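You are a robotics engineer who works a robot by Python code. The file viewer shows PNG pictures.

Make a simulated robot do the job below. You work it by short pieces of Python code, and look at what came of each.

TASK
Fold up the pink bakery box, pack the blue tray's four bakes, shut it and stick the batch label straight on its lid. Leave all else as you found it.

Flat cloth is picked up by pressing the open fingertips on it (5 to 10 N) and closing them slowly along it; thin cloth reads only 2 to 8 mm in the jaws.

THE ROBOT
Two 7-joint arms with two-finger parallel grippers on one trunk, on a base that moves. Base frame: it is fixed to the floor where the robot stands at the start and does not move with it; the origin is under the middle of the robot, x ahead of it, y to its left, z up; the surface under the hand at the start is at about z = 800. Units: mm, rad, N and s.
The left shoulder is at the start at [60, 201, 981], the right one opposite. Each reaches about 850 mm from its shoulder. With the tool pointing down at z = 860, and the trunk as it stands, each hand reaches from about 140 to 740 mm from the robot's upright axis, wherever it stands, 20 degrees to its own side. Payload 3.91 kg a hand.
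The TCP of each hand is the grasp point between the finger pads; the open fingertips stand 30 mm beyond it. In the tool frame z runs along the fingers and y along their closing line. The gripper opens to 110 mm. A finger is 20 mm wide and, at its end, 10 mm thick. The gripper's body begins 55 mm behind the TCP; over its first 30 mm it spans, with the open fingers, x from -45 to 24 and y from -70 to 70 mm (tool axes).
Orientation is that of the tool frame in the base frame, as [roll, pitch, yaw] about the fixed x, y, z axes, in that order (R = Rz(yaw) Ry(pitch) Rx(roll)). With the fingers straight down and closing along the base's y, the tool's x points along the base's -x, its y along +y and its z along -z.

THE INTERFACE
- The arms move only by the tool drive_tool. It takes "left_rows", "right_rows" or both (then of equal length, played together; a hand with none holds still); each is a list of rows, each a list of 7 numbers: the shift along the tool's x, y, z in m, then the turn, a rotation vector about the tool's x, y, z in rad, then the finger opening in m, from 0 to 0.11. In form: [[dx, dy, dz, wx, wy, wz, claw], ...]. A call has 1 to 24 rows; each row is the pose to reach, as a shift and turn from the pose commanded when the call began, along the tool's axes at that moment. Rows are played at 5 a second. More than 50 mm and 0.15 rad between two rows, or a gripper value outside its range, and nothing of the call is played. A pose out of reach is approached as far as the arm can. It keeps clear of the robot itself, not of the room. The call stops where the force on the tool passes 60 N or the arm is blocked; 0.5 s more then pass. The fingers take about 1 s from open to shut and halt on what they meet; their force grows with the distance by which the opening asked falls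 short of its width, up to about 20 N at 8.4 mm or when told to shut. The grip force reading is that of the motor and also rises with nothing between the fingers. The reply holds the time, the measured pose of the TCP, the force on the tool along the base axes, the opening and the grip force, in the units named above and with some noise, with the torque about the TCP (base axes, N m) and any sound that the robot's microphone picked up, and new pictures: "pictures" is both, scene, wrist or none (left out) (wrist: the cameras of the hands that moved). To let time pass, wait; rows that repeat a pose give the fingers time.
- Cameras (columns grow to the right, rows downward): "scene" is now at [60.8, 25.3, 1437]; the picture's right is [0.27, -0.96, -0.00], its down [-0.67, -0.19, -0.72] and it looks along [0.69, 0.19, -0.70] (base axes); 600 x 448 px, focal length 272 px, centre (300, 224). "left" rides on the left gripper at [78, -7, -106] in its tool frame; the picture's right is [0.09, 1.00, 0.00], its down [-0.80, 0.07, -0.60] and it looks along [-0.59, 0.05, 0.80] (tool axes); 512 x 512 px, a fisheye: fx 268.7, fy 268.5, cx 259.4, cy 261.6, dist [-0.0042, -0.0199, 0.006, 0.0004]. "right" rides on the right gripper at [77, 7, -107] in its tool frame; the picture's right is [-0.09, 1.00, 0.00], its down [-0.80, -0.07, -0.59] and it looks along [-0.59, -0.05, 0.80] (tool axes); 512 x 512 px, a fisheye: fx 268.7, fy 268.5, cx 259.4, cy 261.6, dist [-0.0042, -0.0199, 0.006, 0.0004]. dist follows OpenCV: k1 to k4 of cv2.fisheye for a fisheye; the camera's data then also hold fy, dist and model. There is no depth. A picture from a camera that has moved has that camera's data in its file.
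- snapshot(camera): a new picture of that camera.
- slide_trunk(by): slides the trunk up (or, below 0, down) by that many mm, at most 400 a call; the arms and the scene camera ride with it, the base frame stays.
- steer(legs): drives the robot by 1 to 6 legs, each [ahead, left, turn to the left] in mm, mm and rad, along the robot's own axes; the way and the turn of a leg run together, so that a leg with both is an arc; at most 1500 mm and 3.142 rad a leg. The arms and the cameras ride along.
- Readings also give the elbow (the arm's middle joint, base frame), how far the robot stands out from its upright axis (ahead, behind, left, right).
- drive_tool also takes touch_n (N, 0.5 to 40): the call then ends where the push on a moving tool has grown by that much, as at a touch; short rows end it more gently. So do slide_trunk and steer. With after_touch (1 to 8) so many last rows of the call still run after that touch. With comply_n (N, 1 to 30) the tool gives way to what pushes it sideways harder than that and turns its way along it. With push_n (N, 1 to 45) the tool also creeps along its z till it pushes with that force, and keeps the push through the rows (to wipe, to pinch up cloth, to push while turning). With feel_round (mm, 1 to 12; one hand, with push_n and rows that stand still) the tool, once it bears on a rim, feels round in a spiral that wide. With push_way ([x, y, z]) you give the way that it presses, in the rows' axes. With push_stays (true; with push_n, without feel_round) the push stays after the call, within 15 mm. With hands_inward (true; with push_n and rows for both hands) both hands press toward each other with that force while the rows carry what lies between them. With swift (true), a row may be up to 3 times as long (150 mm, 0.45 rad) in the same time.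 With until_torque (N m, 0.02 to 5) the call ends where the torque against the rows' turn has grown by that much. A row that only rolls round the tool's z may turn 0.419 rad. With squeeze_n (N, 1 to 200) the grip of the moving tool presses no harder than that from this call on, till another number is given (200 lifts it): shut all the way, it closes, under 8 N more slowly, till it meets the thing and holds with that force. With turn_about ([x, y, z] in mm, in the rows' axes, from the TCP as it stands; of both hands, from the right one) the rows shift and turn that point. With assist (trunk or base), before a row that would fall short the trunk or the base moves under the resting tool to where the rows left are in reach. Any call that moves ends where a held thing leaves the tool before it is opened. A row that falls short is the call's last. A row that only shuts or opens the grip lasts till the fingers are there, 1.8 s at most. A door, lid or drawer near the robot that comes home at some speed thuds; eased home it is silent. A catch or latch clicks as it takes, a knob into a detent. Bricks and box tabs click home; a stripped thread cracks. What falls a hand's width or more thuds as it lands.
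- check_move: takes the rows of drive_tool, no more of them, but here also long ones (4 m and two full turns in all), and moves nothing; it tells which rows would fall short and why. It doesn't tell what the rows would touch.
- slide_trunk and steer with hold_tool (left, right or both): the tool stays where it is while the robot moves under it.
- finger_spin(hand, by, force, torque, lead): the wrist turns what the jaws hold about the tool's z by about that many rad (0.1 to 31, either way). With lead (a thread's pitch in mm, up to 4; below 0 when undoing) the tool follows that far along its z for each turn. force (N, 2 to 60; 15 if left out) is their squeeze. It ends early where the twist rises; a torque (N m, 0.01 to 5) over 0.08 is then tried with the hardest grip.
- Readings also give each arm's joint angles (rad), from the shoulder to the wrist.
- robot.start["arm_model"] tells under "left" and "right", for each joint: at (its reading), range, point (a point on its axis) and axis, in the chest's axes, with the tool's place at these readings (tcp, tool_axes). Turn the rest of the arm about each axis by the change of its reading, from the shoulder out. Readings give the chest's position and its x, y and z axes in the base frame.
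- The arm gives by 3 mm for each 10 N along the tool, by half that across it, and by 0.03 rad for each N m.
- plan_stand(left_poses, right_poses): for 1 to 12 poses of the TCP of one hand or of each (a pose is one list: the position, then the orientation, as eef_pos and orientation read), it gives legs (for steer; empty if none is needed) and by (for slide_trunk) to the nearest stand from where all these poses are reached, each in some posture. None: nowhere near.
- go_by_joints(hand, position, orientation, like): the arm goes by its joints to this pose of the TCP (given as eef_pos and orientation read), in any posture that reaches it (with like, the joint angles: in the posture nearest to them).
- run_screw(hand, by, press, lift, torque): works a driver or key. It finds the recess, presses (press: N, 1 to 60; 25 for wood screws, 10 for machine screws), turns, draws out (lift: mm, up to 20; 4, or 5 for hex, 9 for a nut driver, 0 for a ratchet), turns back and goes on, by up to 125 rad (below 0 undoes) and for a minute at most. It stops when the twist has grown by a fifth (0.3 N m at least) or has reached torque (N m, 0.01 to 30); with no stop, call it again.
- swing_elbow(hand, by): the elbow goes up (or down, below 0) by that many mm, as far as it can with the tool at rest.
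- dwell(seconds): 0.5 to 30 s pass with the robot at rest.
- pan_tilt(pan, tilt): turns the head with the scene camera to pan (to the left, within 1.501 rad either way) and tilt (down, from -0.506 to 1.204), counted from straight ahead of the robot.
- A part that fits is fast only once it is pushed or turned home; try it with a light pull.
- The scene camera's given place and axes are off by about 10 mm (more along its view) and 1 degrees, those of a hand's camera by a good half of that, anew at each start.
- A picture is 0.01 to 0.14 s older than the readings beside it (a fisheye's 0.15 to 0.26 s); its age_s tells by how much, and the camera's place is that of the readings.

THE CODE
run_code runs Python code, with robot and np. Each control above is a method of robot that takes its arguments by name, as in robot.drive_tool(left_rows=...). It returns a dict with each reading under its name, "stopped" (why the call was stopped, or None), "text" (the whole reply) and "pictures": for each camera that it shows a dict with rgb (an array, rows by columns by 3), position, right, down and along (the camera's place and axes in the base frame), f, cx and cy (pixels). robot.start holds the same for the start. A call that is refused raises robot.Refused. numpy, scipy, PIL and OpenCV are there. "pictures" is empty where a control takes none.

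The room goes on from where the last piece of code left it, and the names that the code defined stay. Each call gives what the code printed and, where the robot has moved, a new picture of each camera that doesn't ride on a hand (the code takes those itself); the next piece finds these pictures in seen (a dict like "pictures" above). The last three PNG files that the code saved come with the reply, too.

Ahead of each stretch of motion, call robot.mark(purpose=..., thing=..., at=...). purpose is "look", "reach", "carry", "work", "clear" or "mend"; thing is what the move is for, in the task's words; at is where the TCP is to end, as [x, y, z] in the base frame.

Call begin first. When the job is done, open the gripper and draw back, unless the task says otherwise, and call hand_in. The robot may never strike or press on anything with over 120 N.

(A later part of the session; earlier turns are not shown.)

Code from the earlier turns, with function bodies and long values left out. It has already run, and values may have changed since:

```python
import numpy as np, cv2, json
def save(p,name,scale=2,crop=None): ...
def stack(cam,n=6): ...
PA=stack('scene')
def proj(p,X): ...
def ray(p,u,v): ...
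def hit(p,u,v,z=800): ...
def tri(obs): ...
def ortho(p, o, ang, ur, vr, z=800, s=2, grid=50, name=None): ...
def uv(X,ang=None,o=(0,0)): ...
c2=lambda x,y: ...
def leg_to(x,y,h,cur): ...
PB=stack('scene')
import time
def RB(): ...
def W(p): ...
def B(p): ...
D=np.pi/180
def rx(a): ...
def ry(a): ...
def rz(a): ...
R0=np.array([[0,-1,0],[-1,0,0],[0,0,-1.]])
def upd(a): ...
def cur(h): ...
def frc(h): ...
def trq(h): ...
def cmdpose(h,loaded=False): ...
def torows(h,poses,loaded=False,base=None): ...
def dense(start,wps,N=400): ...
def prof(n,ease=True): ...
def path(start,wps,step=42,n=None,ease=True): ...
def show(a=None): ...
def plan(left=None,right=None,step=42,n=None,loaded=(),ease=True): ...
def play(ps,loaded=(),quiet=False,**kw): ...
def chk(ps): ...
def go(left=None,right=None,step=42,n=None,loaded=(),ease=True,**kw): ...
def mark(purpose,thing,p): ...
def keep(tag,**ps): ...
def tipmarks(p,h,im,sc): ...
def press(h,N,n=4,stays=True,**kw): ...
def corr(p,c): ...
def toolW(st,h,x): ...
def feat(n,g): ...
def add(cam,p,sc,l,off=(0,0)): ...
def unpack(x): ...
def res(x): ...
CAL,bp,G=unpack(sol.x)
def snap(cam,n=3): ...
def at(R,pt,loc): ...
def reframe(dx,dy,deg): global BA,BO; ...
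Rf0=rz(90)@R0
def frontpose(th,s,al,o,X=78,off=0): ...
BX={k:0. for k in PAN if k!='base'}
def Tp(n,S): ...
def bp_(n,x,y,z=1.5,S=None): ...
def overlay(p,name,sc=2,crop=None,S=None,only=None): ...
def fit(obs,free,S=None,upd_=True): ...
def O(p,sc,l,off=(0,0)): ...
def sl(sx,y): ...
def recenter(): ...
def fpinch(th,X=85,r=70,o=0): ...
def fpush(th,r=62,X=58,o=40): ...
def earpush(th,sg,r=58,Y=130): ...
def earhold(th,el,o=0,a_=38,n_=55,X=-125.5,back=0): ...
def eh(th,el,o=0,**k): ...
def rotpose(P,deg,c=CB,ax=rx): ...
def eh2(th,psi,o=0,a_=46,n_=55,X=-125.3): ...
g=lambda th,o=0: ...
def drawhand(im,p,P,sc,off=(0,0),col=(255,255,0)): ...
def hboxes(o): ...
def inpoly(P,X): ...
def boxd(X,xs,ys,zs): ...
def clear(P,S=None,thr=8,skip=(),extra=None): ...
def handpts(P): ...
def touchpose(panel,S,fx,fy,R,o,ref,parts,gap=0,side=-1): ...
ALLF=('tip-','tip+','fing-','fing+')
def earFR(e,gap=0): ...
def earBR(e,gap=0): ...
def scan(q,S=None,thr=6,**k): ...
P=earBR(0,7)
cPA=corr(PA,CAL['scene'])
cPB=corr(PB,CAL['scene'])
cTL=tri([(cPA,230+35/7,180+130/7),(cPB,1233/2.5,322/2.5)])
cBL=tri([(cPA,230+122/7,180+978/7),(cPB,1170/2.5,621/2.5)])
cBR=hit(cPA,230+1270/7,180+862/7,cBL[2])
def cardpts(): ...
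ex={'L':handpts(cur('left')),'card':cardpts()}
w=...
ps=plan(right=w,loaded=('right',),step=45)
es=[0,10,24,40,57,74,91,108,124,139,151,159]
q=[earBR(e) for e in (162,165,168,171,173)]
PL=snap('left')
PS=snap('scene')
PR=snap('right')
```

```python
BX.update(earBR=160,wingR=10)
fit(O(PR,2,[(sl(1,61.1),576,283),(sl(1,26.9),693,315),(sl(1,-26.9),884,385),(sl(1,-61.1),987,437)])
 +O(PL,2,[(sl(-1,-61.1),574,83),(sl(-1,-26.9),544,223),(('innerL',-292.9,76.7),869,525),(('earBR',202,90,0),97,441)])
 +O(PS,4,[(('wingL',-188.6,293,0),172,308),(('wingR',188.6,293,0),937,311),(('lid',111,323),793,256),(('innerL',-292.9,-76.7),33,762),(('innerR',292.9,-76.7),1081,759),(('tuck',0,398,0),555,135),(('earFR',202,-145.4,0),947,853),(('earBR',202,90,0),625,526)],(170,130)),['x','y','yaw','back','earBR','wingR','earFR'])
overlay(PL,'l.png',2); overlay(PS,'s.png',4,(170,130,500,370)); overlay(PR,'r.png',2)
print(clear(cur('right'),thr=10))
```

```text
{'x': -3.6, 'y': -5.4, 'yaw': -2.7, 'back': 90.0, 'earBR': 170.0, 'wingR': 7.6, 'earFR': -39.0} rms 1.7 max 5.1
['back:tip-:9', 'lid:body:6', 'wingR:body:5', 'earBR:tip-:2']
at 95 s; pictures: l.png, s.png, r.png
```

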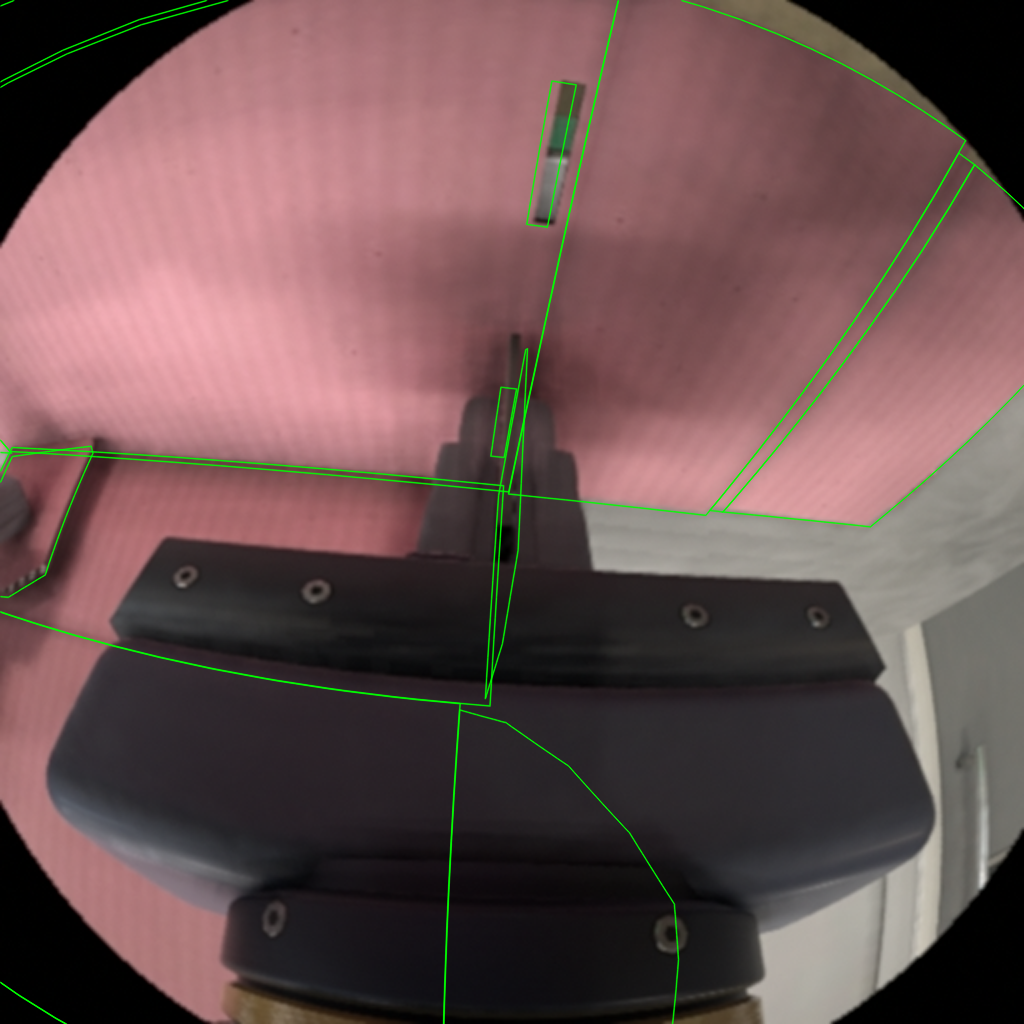

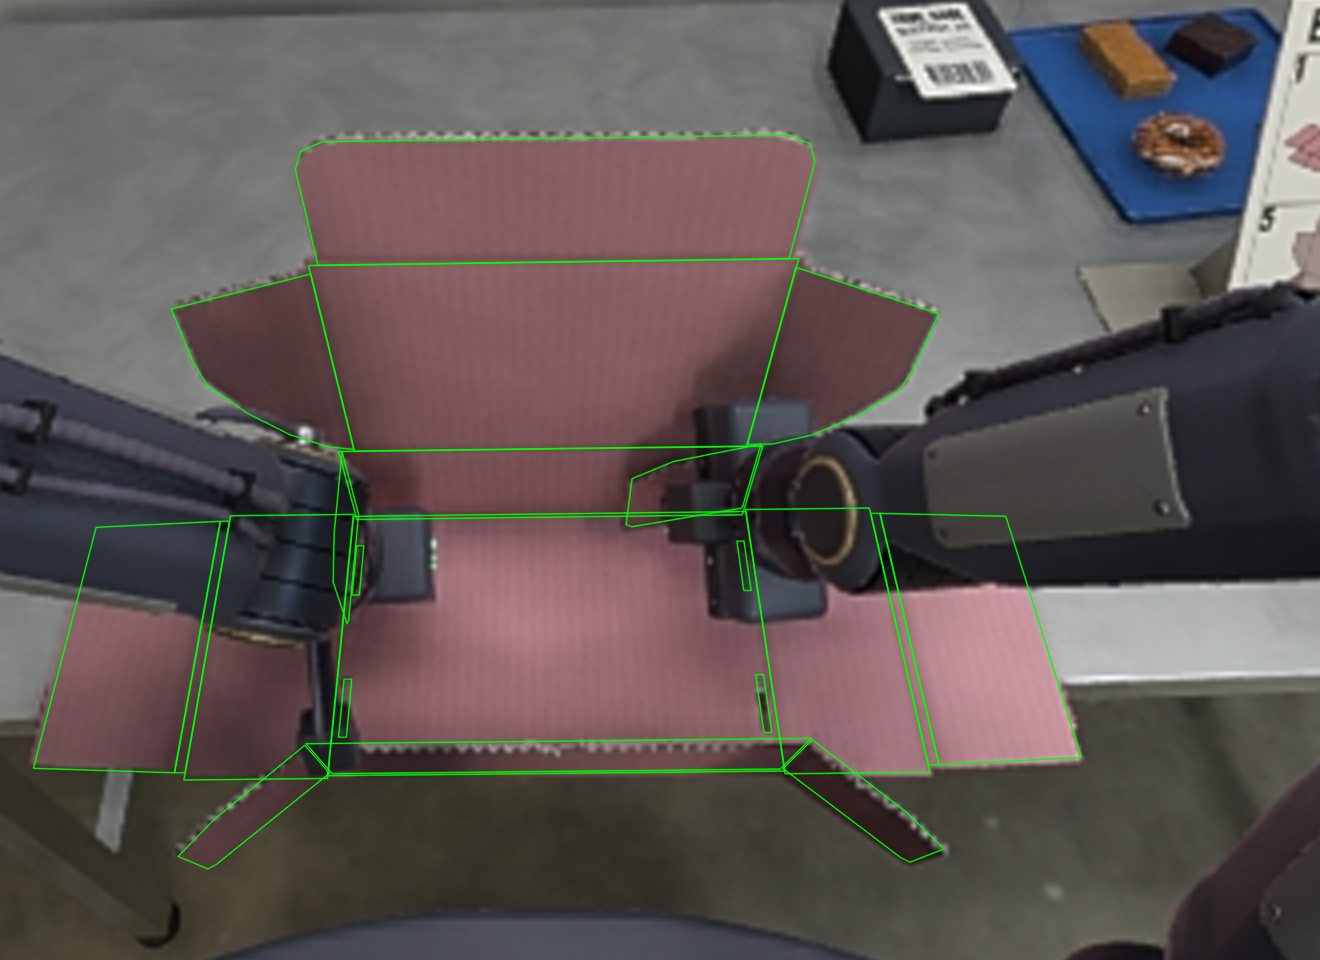

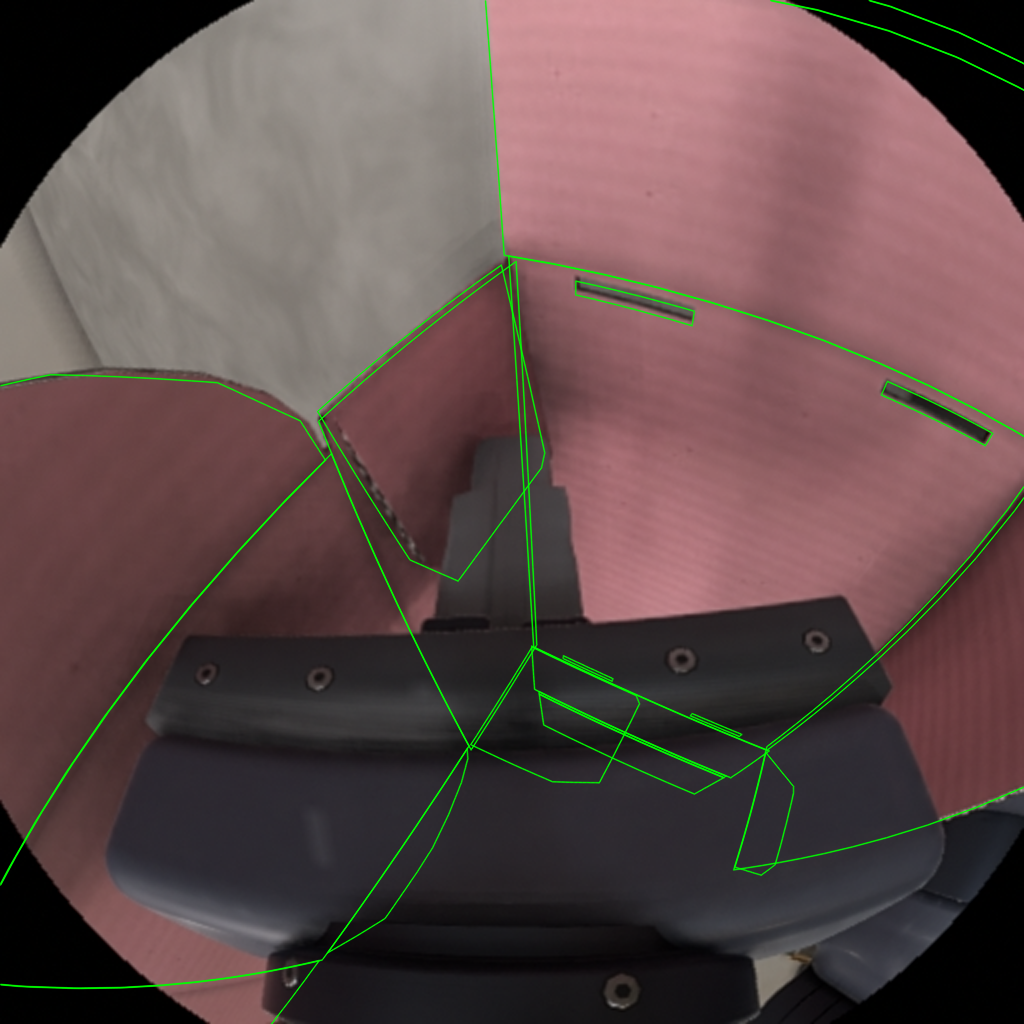

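```python
recenter(); BX.update(earBL=93)
a=upd(robot.drive_tool(left_rows=[[0,0,0,0,0,0,0]]*3,push_n=26,push_way=[float(x) for x in cur('left')[1].T@[0,0,-1]],push_stays=True)); show(a)
P=earFR(-39,7)
e1,e2=earBR(140),earBR(108)
w=[(e1[0]+[0,-3,4],e1[1],0),(e2[0]+[6,-12,14],rx(18)@ry(14)@Rf0,0),((152,-50,122),rx(6)@ry(6)@Rf0,0),((160,-135,122),Rf0,0),(P[0]+[0,-5,30],Rf0,0),P]
ps=plan(right=w,step=45); scan(ps['right'],dict(BX,earBR=86),thr=10,extra={'L':handpts(cur('left'))}); chk(ps)
```

```text
t 95.9 stopped: None ["left joints allow a turn about the tool's z of: [4.887, -1.047]"]
left p [-120.5   24.6   36.6] z [-0.019  0.412 -0.911] y [-0.999 -0.05  -0.002] o 2.7 g 20.0 F [-2.3 -2.  24. ] T [-0.09  0.12  0.19] elb [-246. -144.  491.]
right p [85.7 48.2 63.5] z [-0.268  0.493 -0.828] y [ 0.041 -0.853 -0.521] o 0.2 g 13.2 F [ 0.1  0.4 -0.6] T [-0.05  0.02 -0.02] elb [ 222. -182.  506.]
1 [116.  15.  70.] ['earBR:fing-:0']
2 [139.   5.  78.] ['earBR:tip+:-6']
8 [ 150. -150.   72.] ['earFR:fing-:10']
9 [ 150. -146.   57.] ['earFR:fing-:7']
10 rows; right hand would fall short: row 10 (row 10: the arm would meet the robot's body; short by 12.0 mm and 0.0 rad; the last pose is in reach with the trunk moved by -50.0 mm; with assist the robot looks for a place from which the rows are in reach)
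at 96 s; pictures: scene
```

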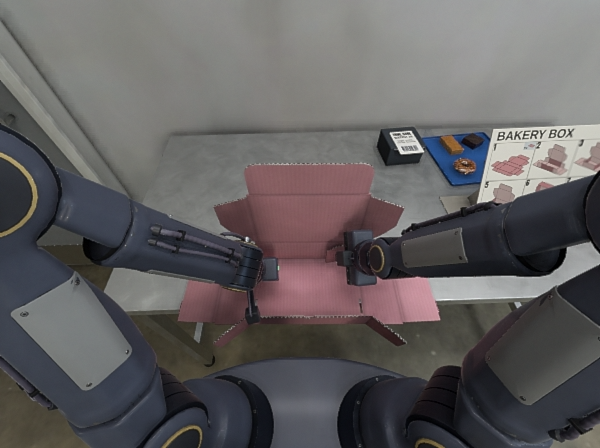

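```python
def earFR(e,gap=0):
    o=np.interp(e,[-20,0,30,60,90,120,150,170],[0,6,45,72,80,76,52,34])
    return touchpose('earFR',dict(BX,earFR=e),124.8+54,-82.5-np.interp(e,[-39,0,40],[54,46,32]),rx(np.interp(e,[-39,10],[-6,0]))@Rf0,o,(0,-o/2-5,28),('tip-','fing-'),gap)
P=earFR(-39,6); print(P[0])
w=[(e1[0]+[0,-3,4],e1[1],0),(e2[0]+[8,-10,14],rx(18)@ry(14)@Rf0,0),((156,-45,122),rx(5)@ry(6)@Rf0,0),((153,-130,124),P[1],0),(P[0]+[0,-4,24],P[1],0),P]
ps=plan(right=w,step=40); scan(ps['right'],dict(BX,earBR=86),thr=8,extra={'L':handpts(cur('left'))}); r=chk(ps)
if r['every row is in reach']:
    mark('reach','front right ear of the pink bakery box',P[0])
    a=play(ps)
    PL=snap('left');PS=snap('scene');PR=snap('right'); BX['earBR']=85
    overlay(PL,'l.png',2); overlay(PS,'s.png',4,(170,130,500,370)); overlay(PR,'r.png',2)
```

```text
[ 150.44523445 -144.8608457    76.8690311 ]
1 [110.  17.  69.] ['earBR:fing-:5']
2 [135.  11.  75.] ['earBR:tip-:-6']
3 [146.  -1.  87.] ['earBR:tip-:-1']
10 [ 150. -145.   77.] ['earFR:fing-:5']
11 rows; every row is in reach
at 96 s; pictures: scene
```

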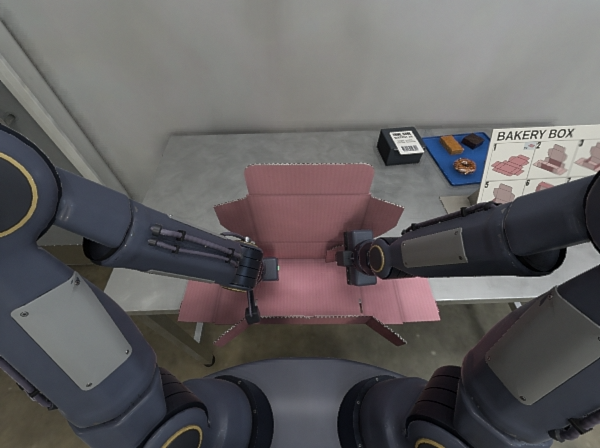

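```python
ok=lambda r:r['text'].strip().startswith('every row is in reach')
mark('reach','front right ear of the pink bakery box',P[0])
a=play(ps)
PL=snap('left');PS=snap('scene');PR=snap('right'); BX['earBR']=85
overlay(PL,'l.png',2); overlay(PS,'s.png',4,(170,130,500,370)); overlay(PR,'r.png',2)
```

```text
t 99.1 stopped: None ["right joints allow a turn about the tool's z of: [0.698, -2.094]"]
left p [-122.2   24.2   34.1] z [-0.019  0.413 -0.911] y [-0.999 -0.046  0.001] o 2.8 g 20.1 F [-2.4  0.3 26.7] T [0.3  0.04 0.22] elb [-248. -143.  493.]
right p [ 147.6 -144.2   77.3] z [-0.002 -0.101 -0.995] y [-0.007 -0.995  0.101] o 0.2 g 13.7 F [ 0.9  0.4 -1. ] T [0.01 0.   0.03] elb [ 312. -281.  498.]
at 99 s; pictures: scene, l.png, s.png, r.png
```

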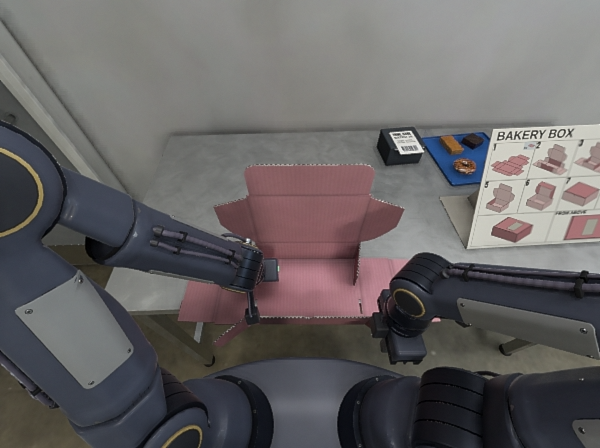

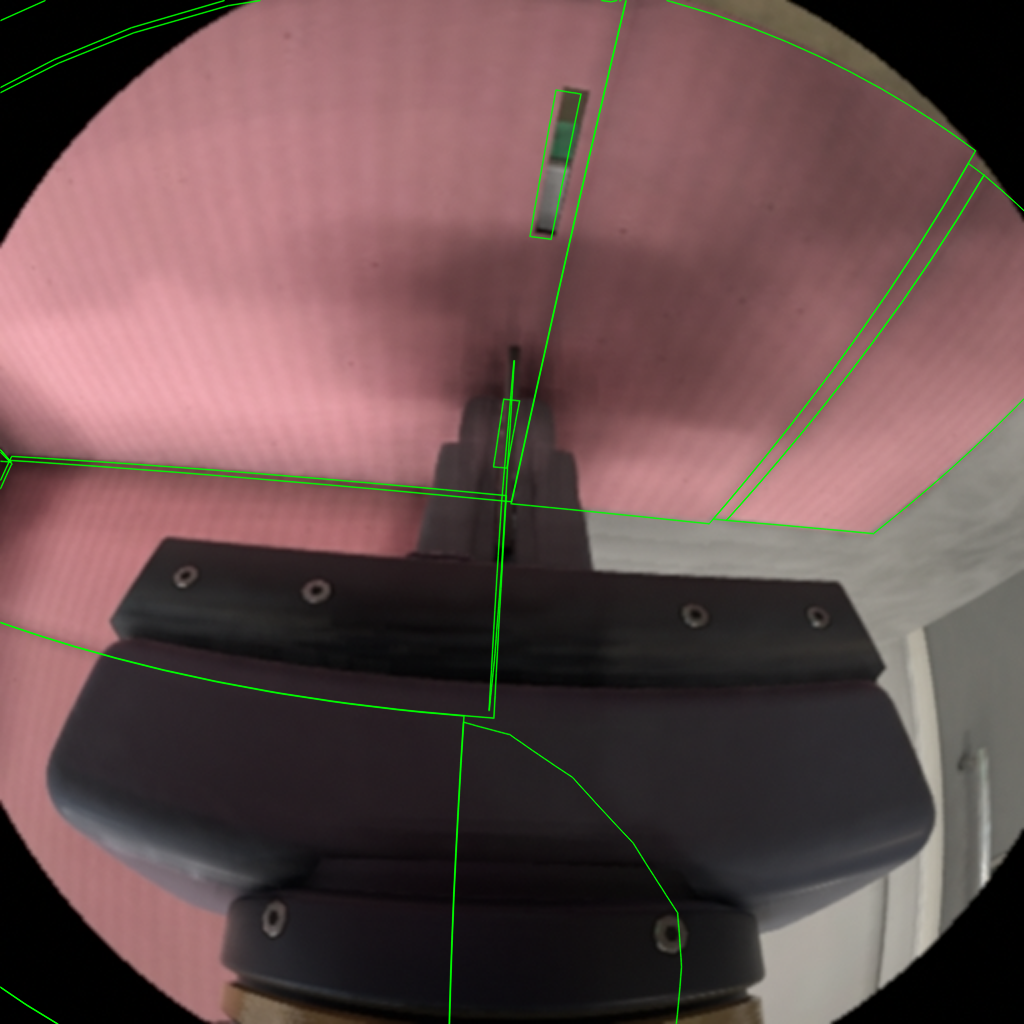

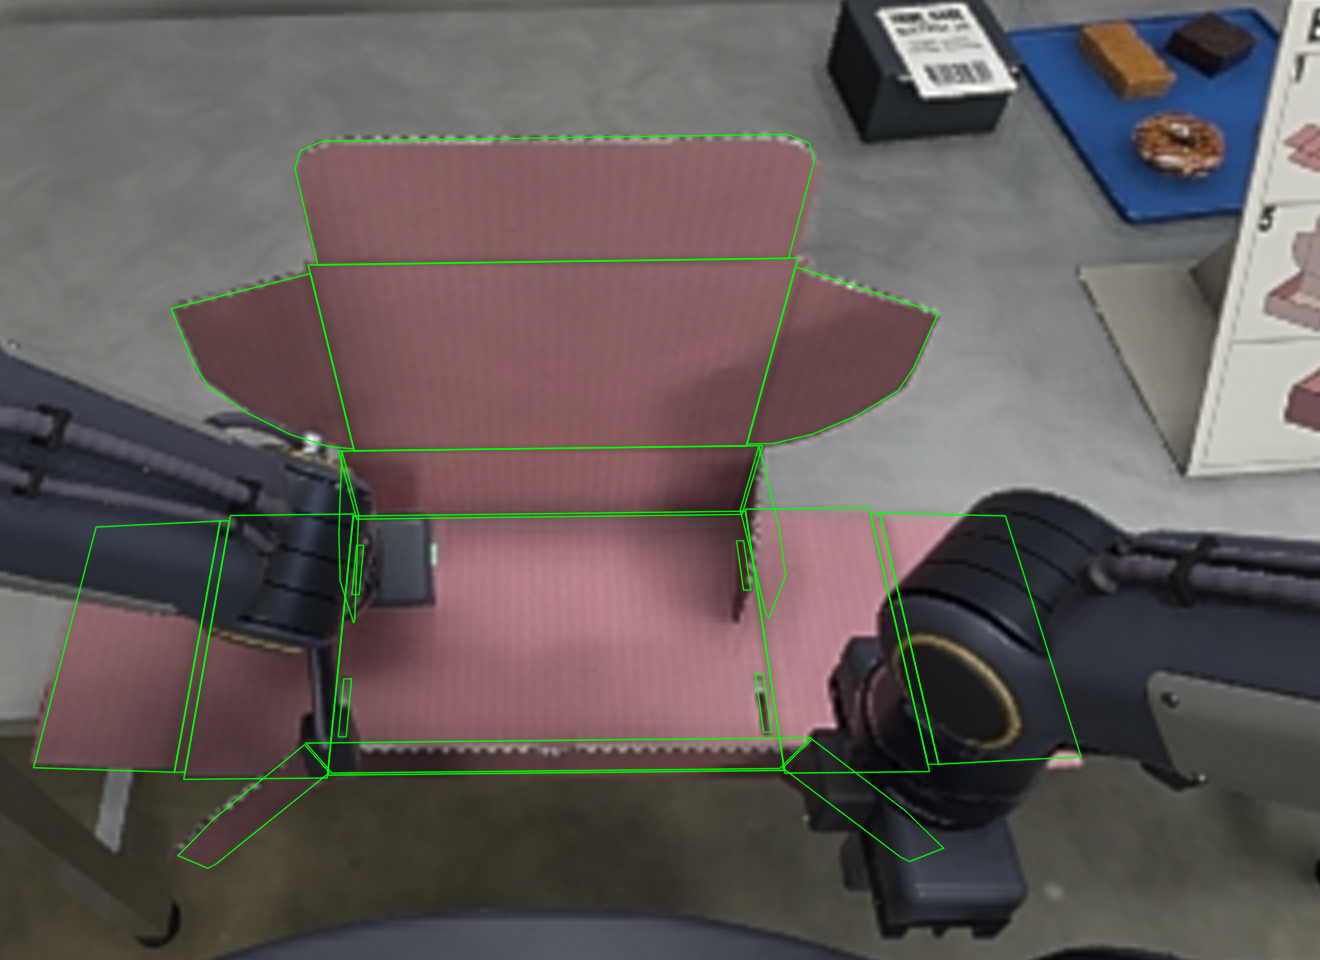

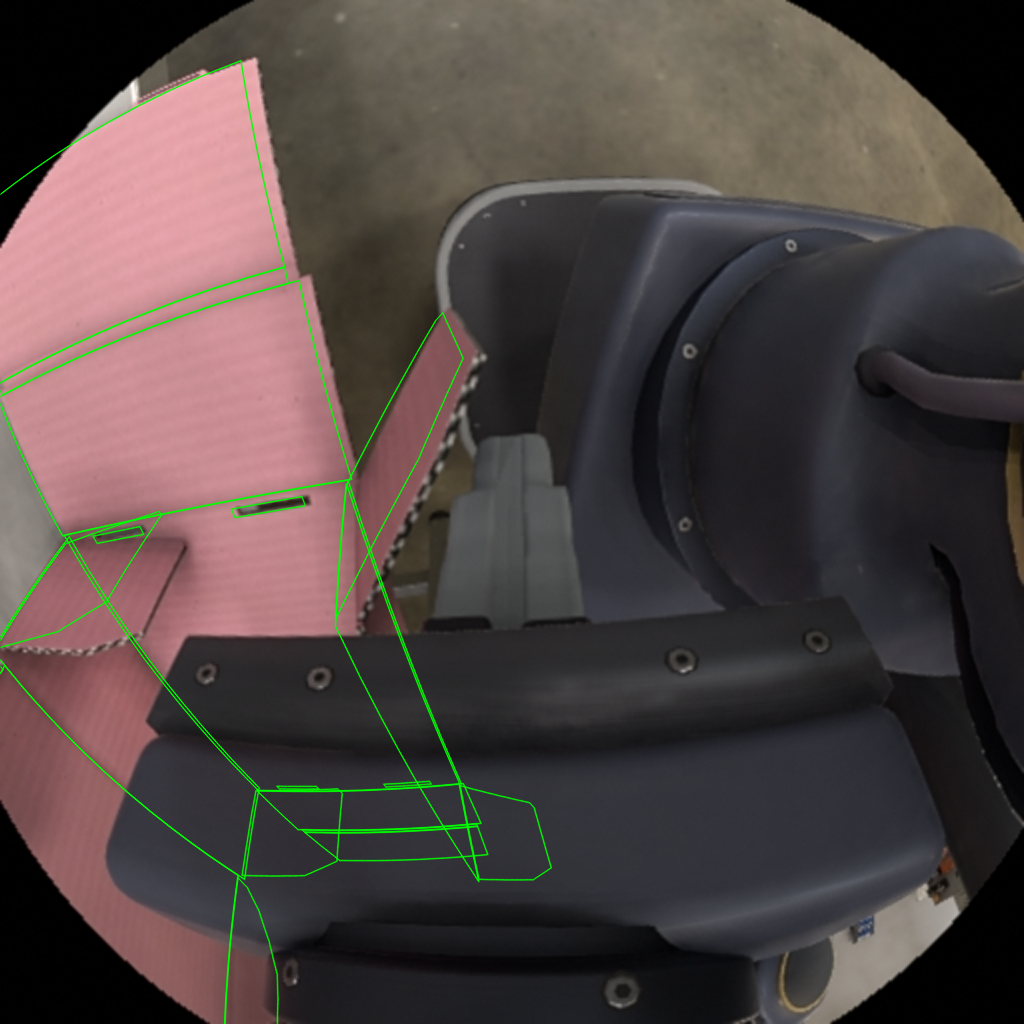

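```python
BX.update(earBR=101)
fit(O(PR,2,[(sl(1,-26.9),233,514),(sl(1,-61.1),309,499),(('innerR',292.9,-76.7),256,60),(('sideR',207,-84),309,277),(('front',124.8,-162.4,0),361,629),(('earFR',202,-145.4,0),484,357),(('earBR',202,90,0),186,546),(('earBR',202,145.4,0),141,635)])
 +O(PL,2,[(sl(-1,-61.1),577,89),(sl(-1,-26.9),544,234)])
 +O(PS,4,[(('wingL',-188.6,293,0),172,308),(('innerL',-292.9,-76.7),33,762),(('innerR',292.9,-76.7),1081,763),(('tuck',0,398,0),555,138),(('earBR',202,90,0),736,619),(('earFL',-202,-145.4,0),176,851)],(170,130)),['x','y','yaw','back','earBR','front','earFR','earFL'])
overlay(PR,'r.png',2); print(clear(cur('left'),thr=10)); save(PR,'r2.png',8,(130,230,260,330)); save(PS,'s.png',12,(220,280,290,350))
```

```text
{'x': -0.4, 'y': -2.0, 'yaw': -0.6, 'back': 90.8, 'earBR': 100.0, 'front': 81.1, 'earFR': -37.3, 'earFL': -34.8} rms 1.1 max 3.2
['base:tip-:-0', 'front:cam:2', 'earFL:cam:4', 'earBL:tip-:-0', 'sideL:tip+:-0', 'table:tip-:3', 'table:tip+:3']
at 99 s; pictures: r.png, r2.png, s.png
```

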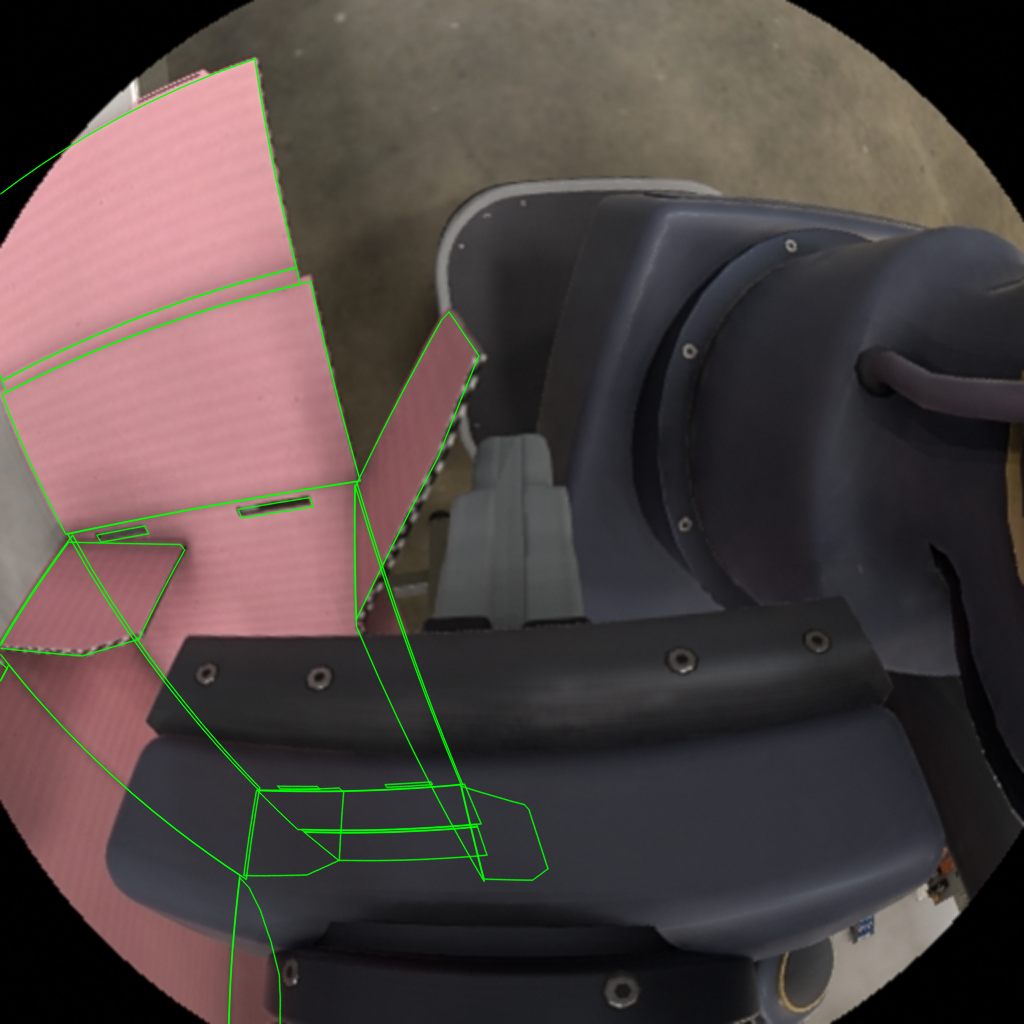

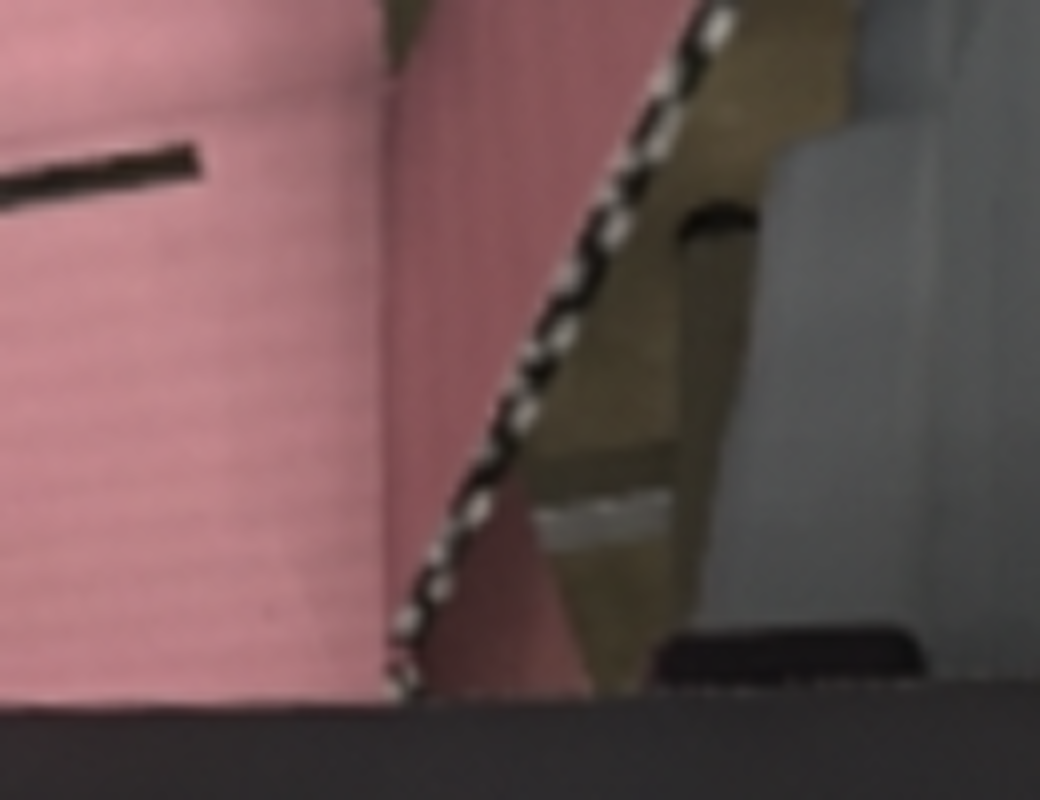

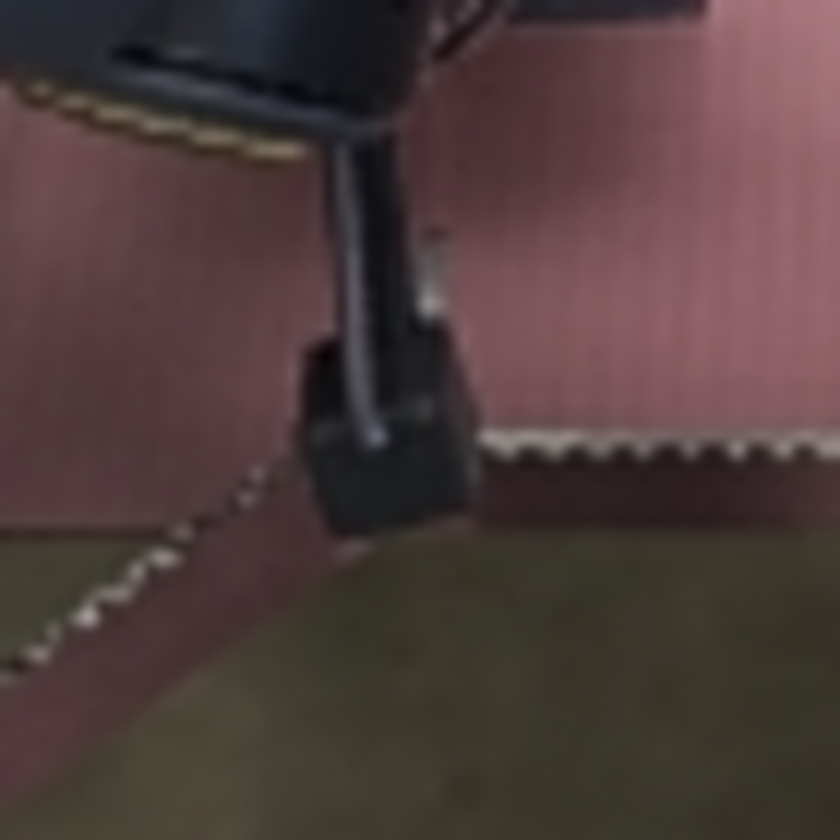

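```python
recenter()
es=[-37,-24,-9,7,23,39,55,71,87,103,119,134,147]
q=[earFR(e) for e in es]
def fsq(o,X=73,th=84,r=64):
    t=th*D; return (np.array([X,-82.5-r*np.cos(t)+4.5,1.5+r*np.sin(t)]),rx(90-th)@Rf0,o)
q+=[fsq(38,76),fsq(22),fsq(11),fsq(11)]
for P in q[-5:]: print(P[0].round(1),P[2])
scan(q[:len(es)],[dict(BX,earFR=e) for e in es],skip=('earFR',)); r=chk({'right':q})
if ok(r):
    mark('work','front right ear of the pink bakery box',q[-1][0])
    a=play({'right':q})
    PL=snap('left');PS=snap('scene');PR=snap('right'); BX.update(earFR=172,front=84)
    overlay(PS,'s.png',4,(170,130,500,370)); overlay(PR,'r.png',2)
```

```text
[ 85.5 -81.4  67.1] 54.4
[ 76.  -84.7  65.1] 38
[ 73.  -84.7  65.1] 22
[ 73.  -84.7  65.1] 11
[ 73.  -84.7  65.1] 11
17 rows; every row is in reach
t 104.1 stopped: None ["right joints allow a turn about the tool's z of: [2.793, -2.618]"]
left p [-122.1   25.    34. ] z [-0.023  0.414 -0.91 ] y [-0.998 -0.055 -0.001] o 2.8 g 19.8 F [-3.2  0.5 26. ] T [-0.23  0.16  0.25] elb [-248. -142.  492.]
right p [ 73.4 -86.7  63.9] z [ 0.002  0.102 -0.995] y [ 0.001 -0.995 -0.102] o 11.6 g 1.8 F [-1.9  0.7  0.9] T [0.04 0.04 0.  ] elb [ 203. -240.  519.]
at 104 s; pictures: scene, s.png, r.png
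```

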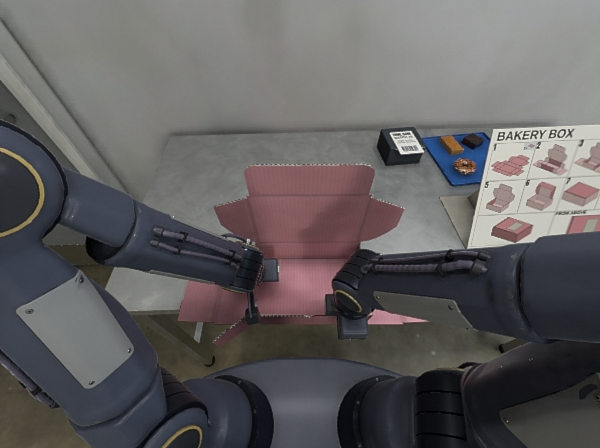

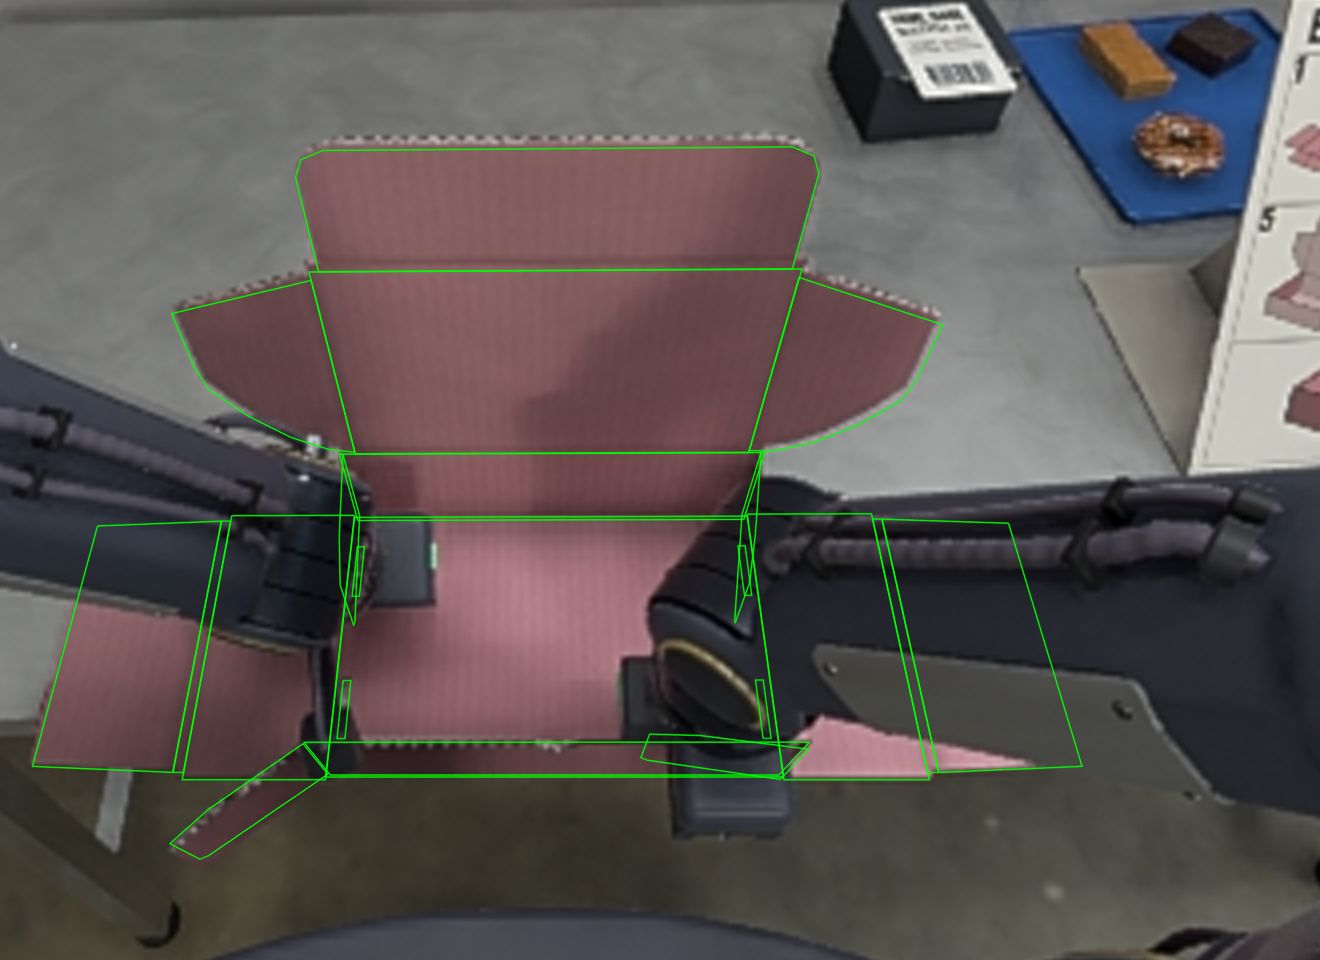

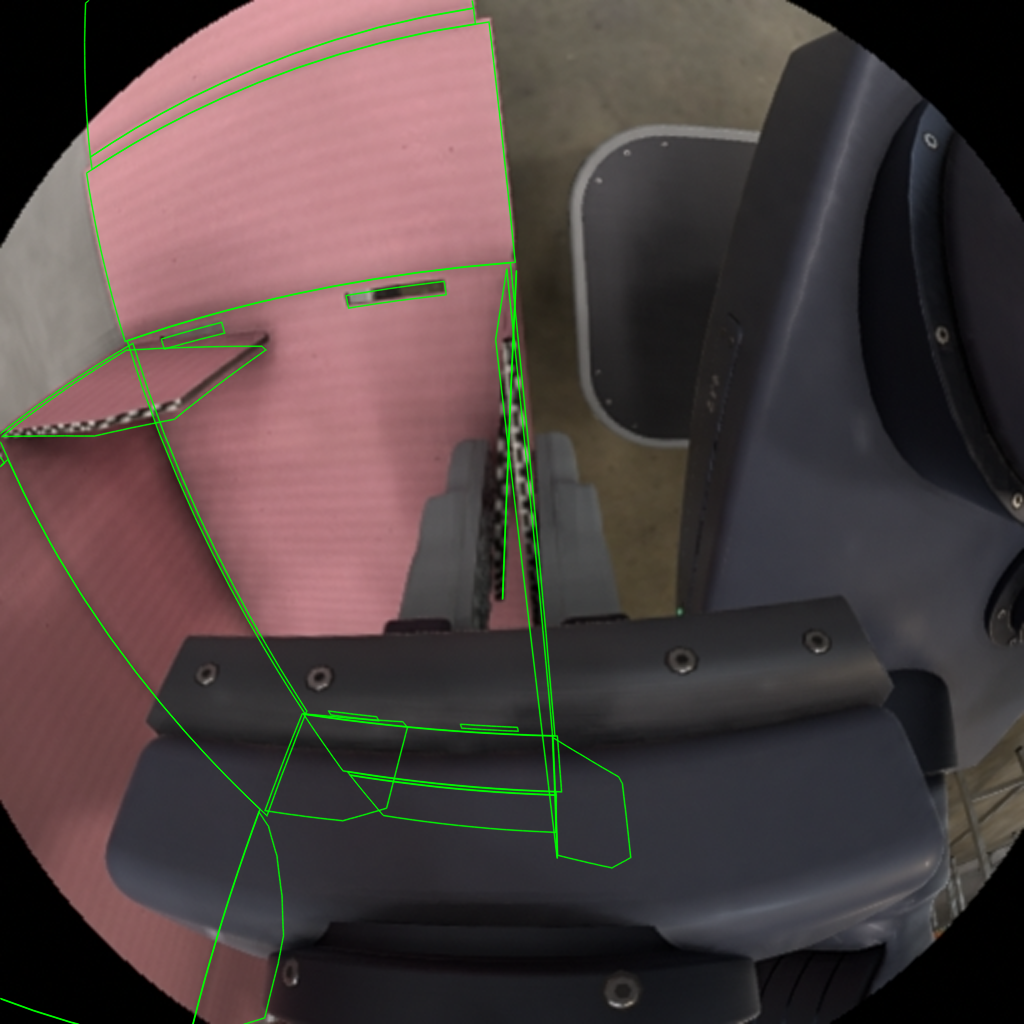

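```python
w=[fsq(30,74),(np.array([80,-76,84.]),rx(5)@Rf0,56),(np.array([86,-62,118.]),rx(6)@Rf0,50),(np.array([88,-15,122.]),rx(12)@Rf0,12)]
q=[fsq(22),fsq(36,74)]+path(fsq(36,74),w[1:],n=6)
mark('reach','back right ear of the pink bakery box',q[-1][0])
a=play({'right':q})
PL=snap('left');PS=snap('scene');PR=snap('right'); BX.update(earFR=86,front=81,earBR=98)
overlay(PS,'s.png',4,(170,130,500,370)); overlay(PR,'r.png',2); overlay(PL,'l.png',2)
```

```text
t 106.1 stopped: None ["right joints allow a turn about the tool's z of: [3.665, -2.269]"]
left p [-122.1   25.    34. ] z [-0.024  0.414 -0.91 ] y [-0.998 -0.056  0.001] o 2.8 g 20.3 F [-3.7 -0.7 25.2] T [0.14 0.02 0.26] elb [-248. -142.  492.]
right p [ 90.  -13.3 122.1] z [ 0.007  0.203 -0.979] y [ 0.002 -0.979 -0.203] o 11.4 g 0.0 F [-0.3  0.7  0.1] T [-0.04  0.01  0.01] elb [ 243. -244.  516.]
at 106 s; pictures: scene, s.png, r.png, l.png
```

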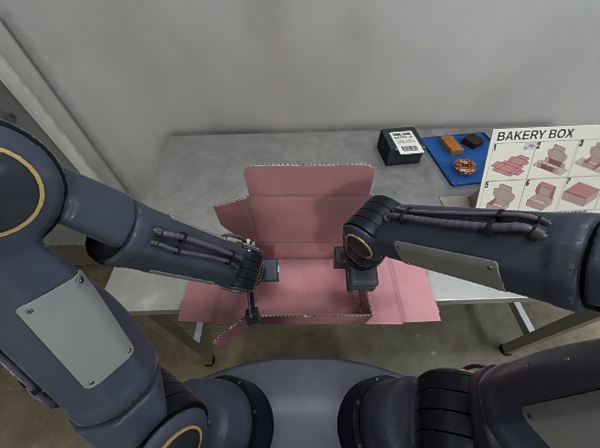

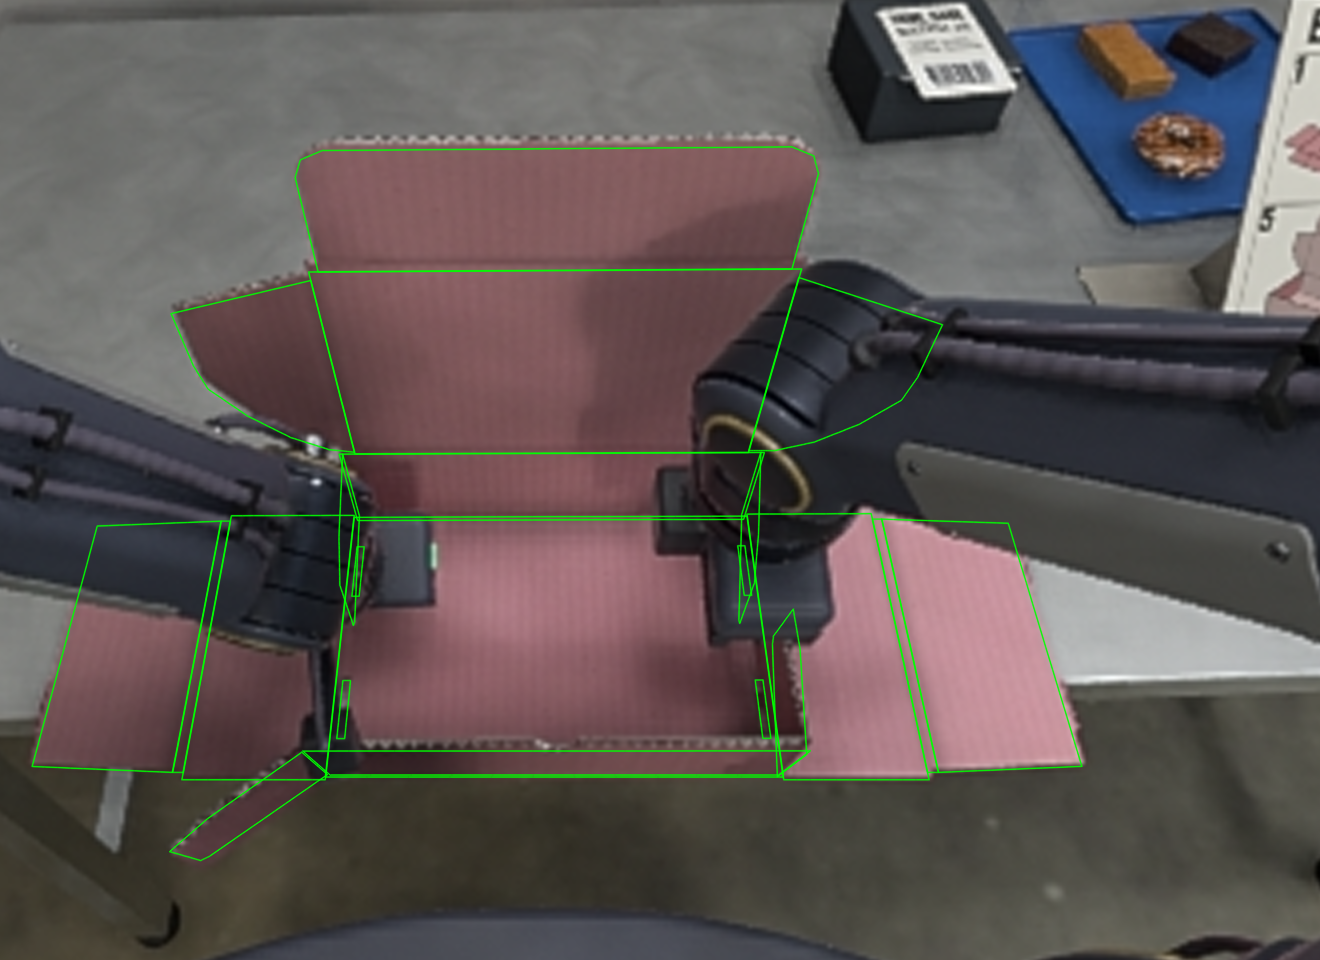

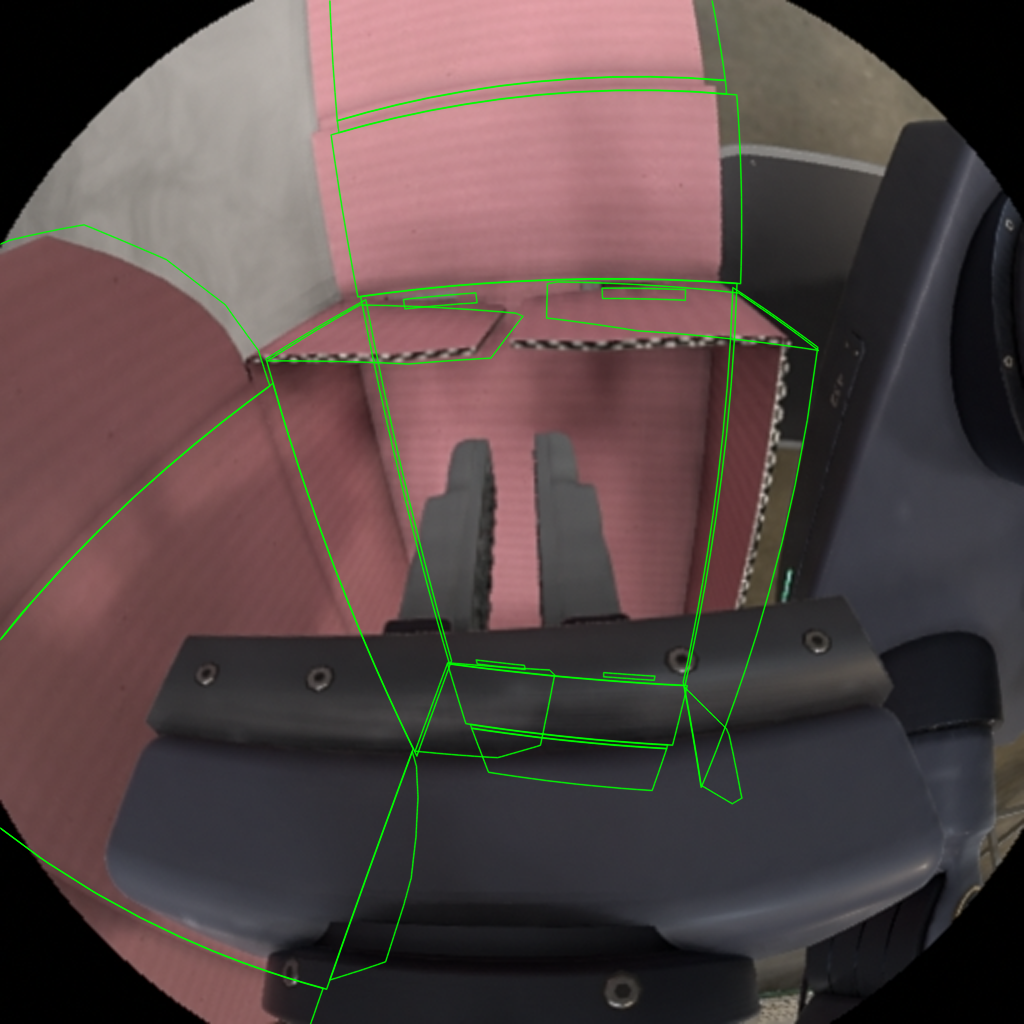

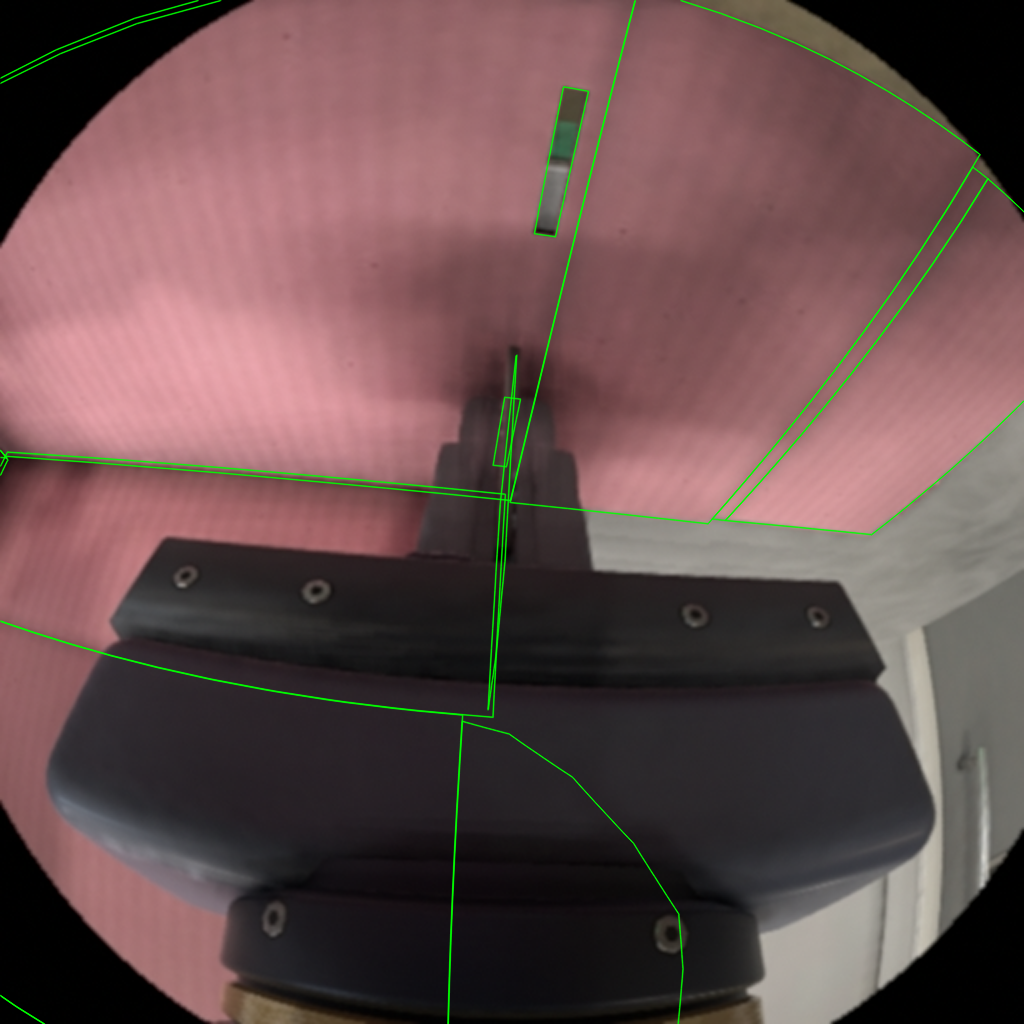

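```python
def look(wait=0.35):
    global PL,PR,PS
    time.sleep(wait); PS=snap('scene'); PL=snap('left'); PR=snap('right')
look(); overlay(PR,'r.png',4,(100,90,430,260)); save(PR,'r2.png',4,(100,90,430,260))
```

```text
at 106 s; pictures: r.png, r2.png
```

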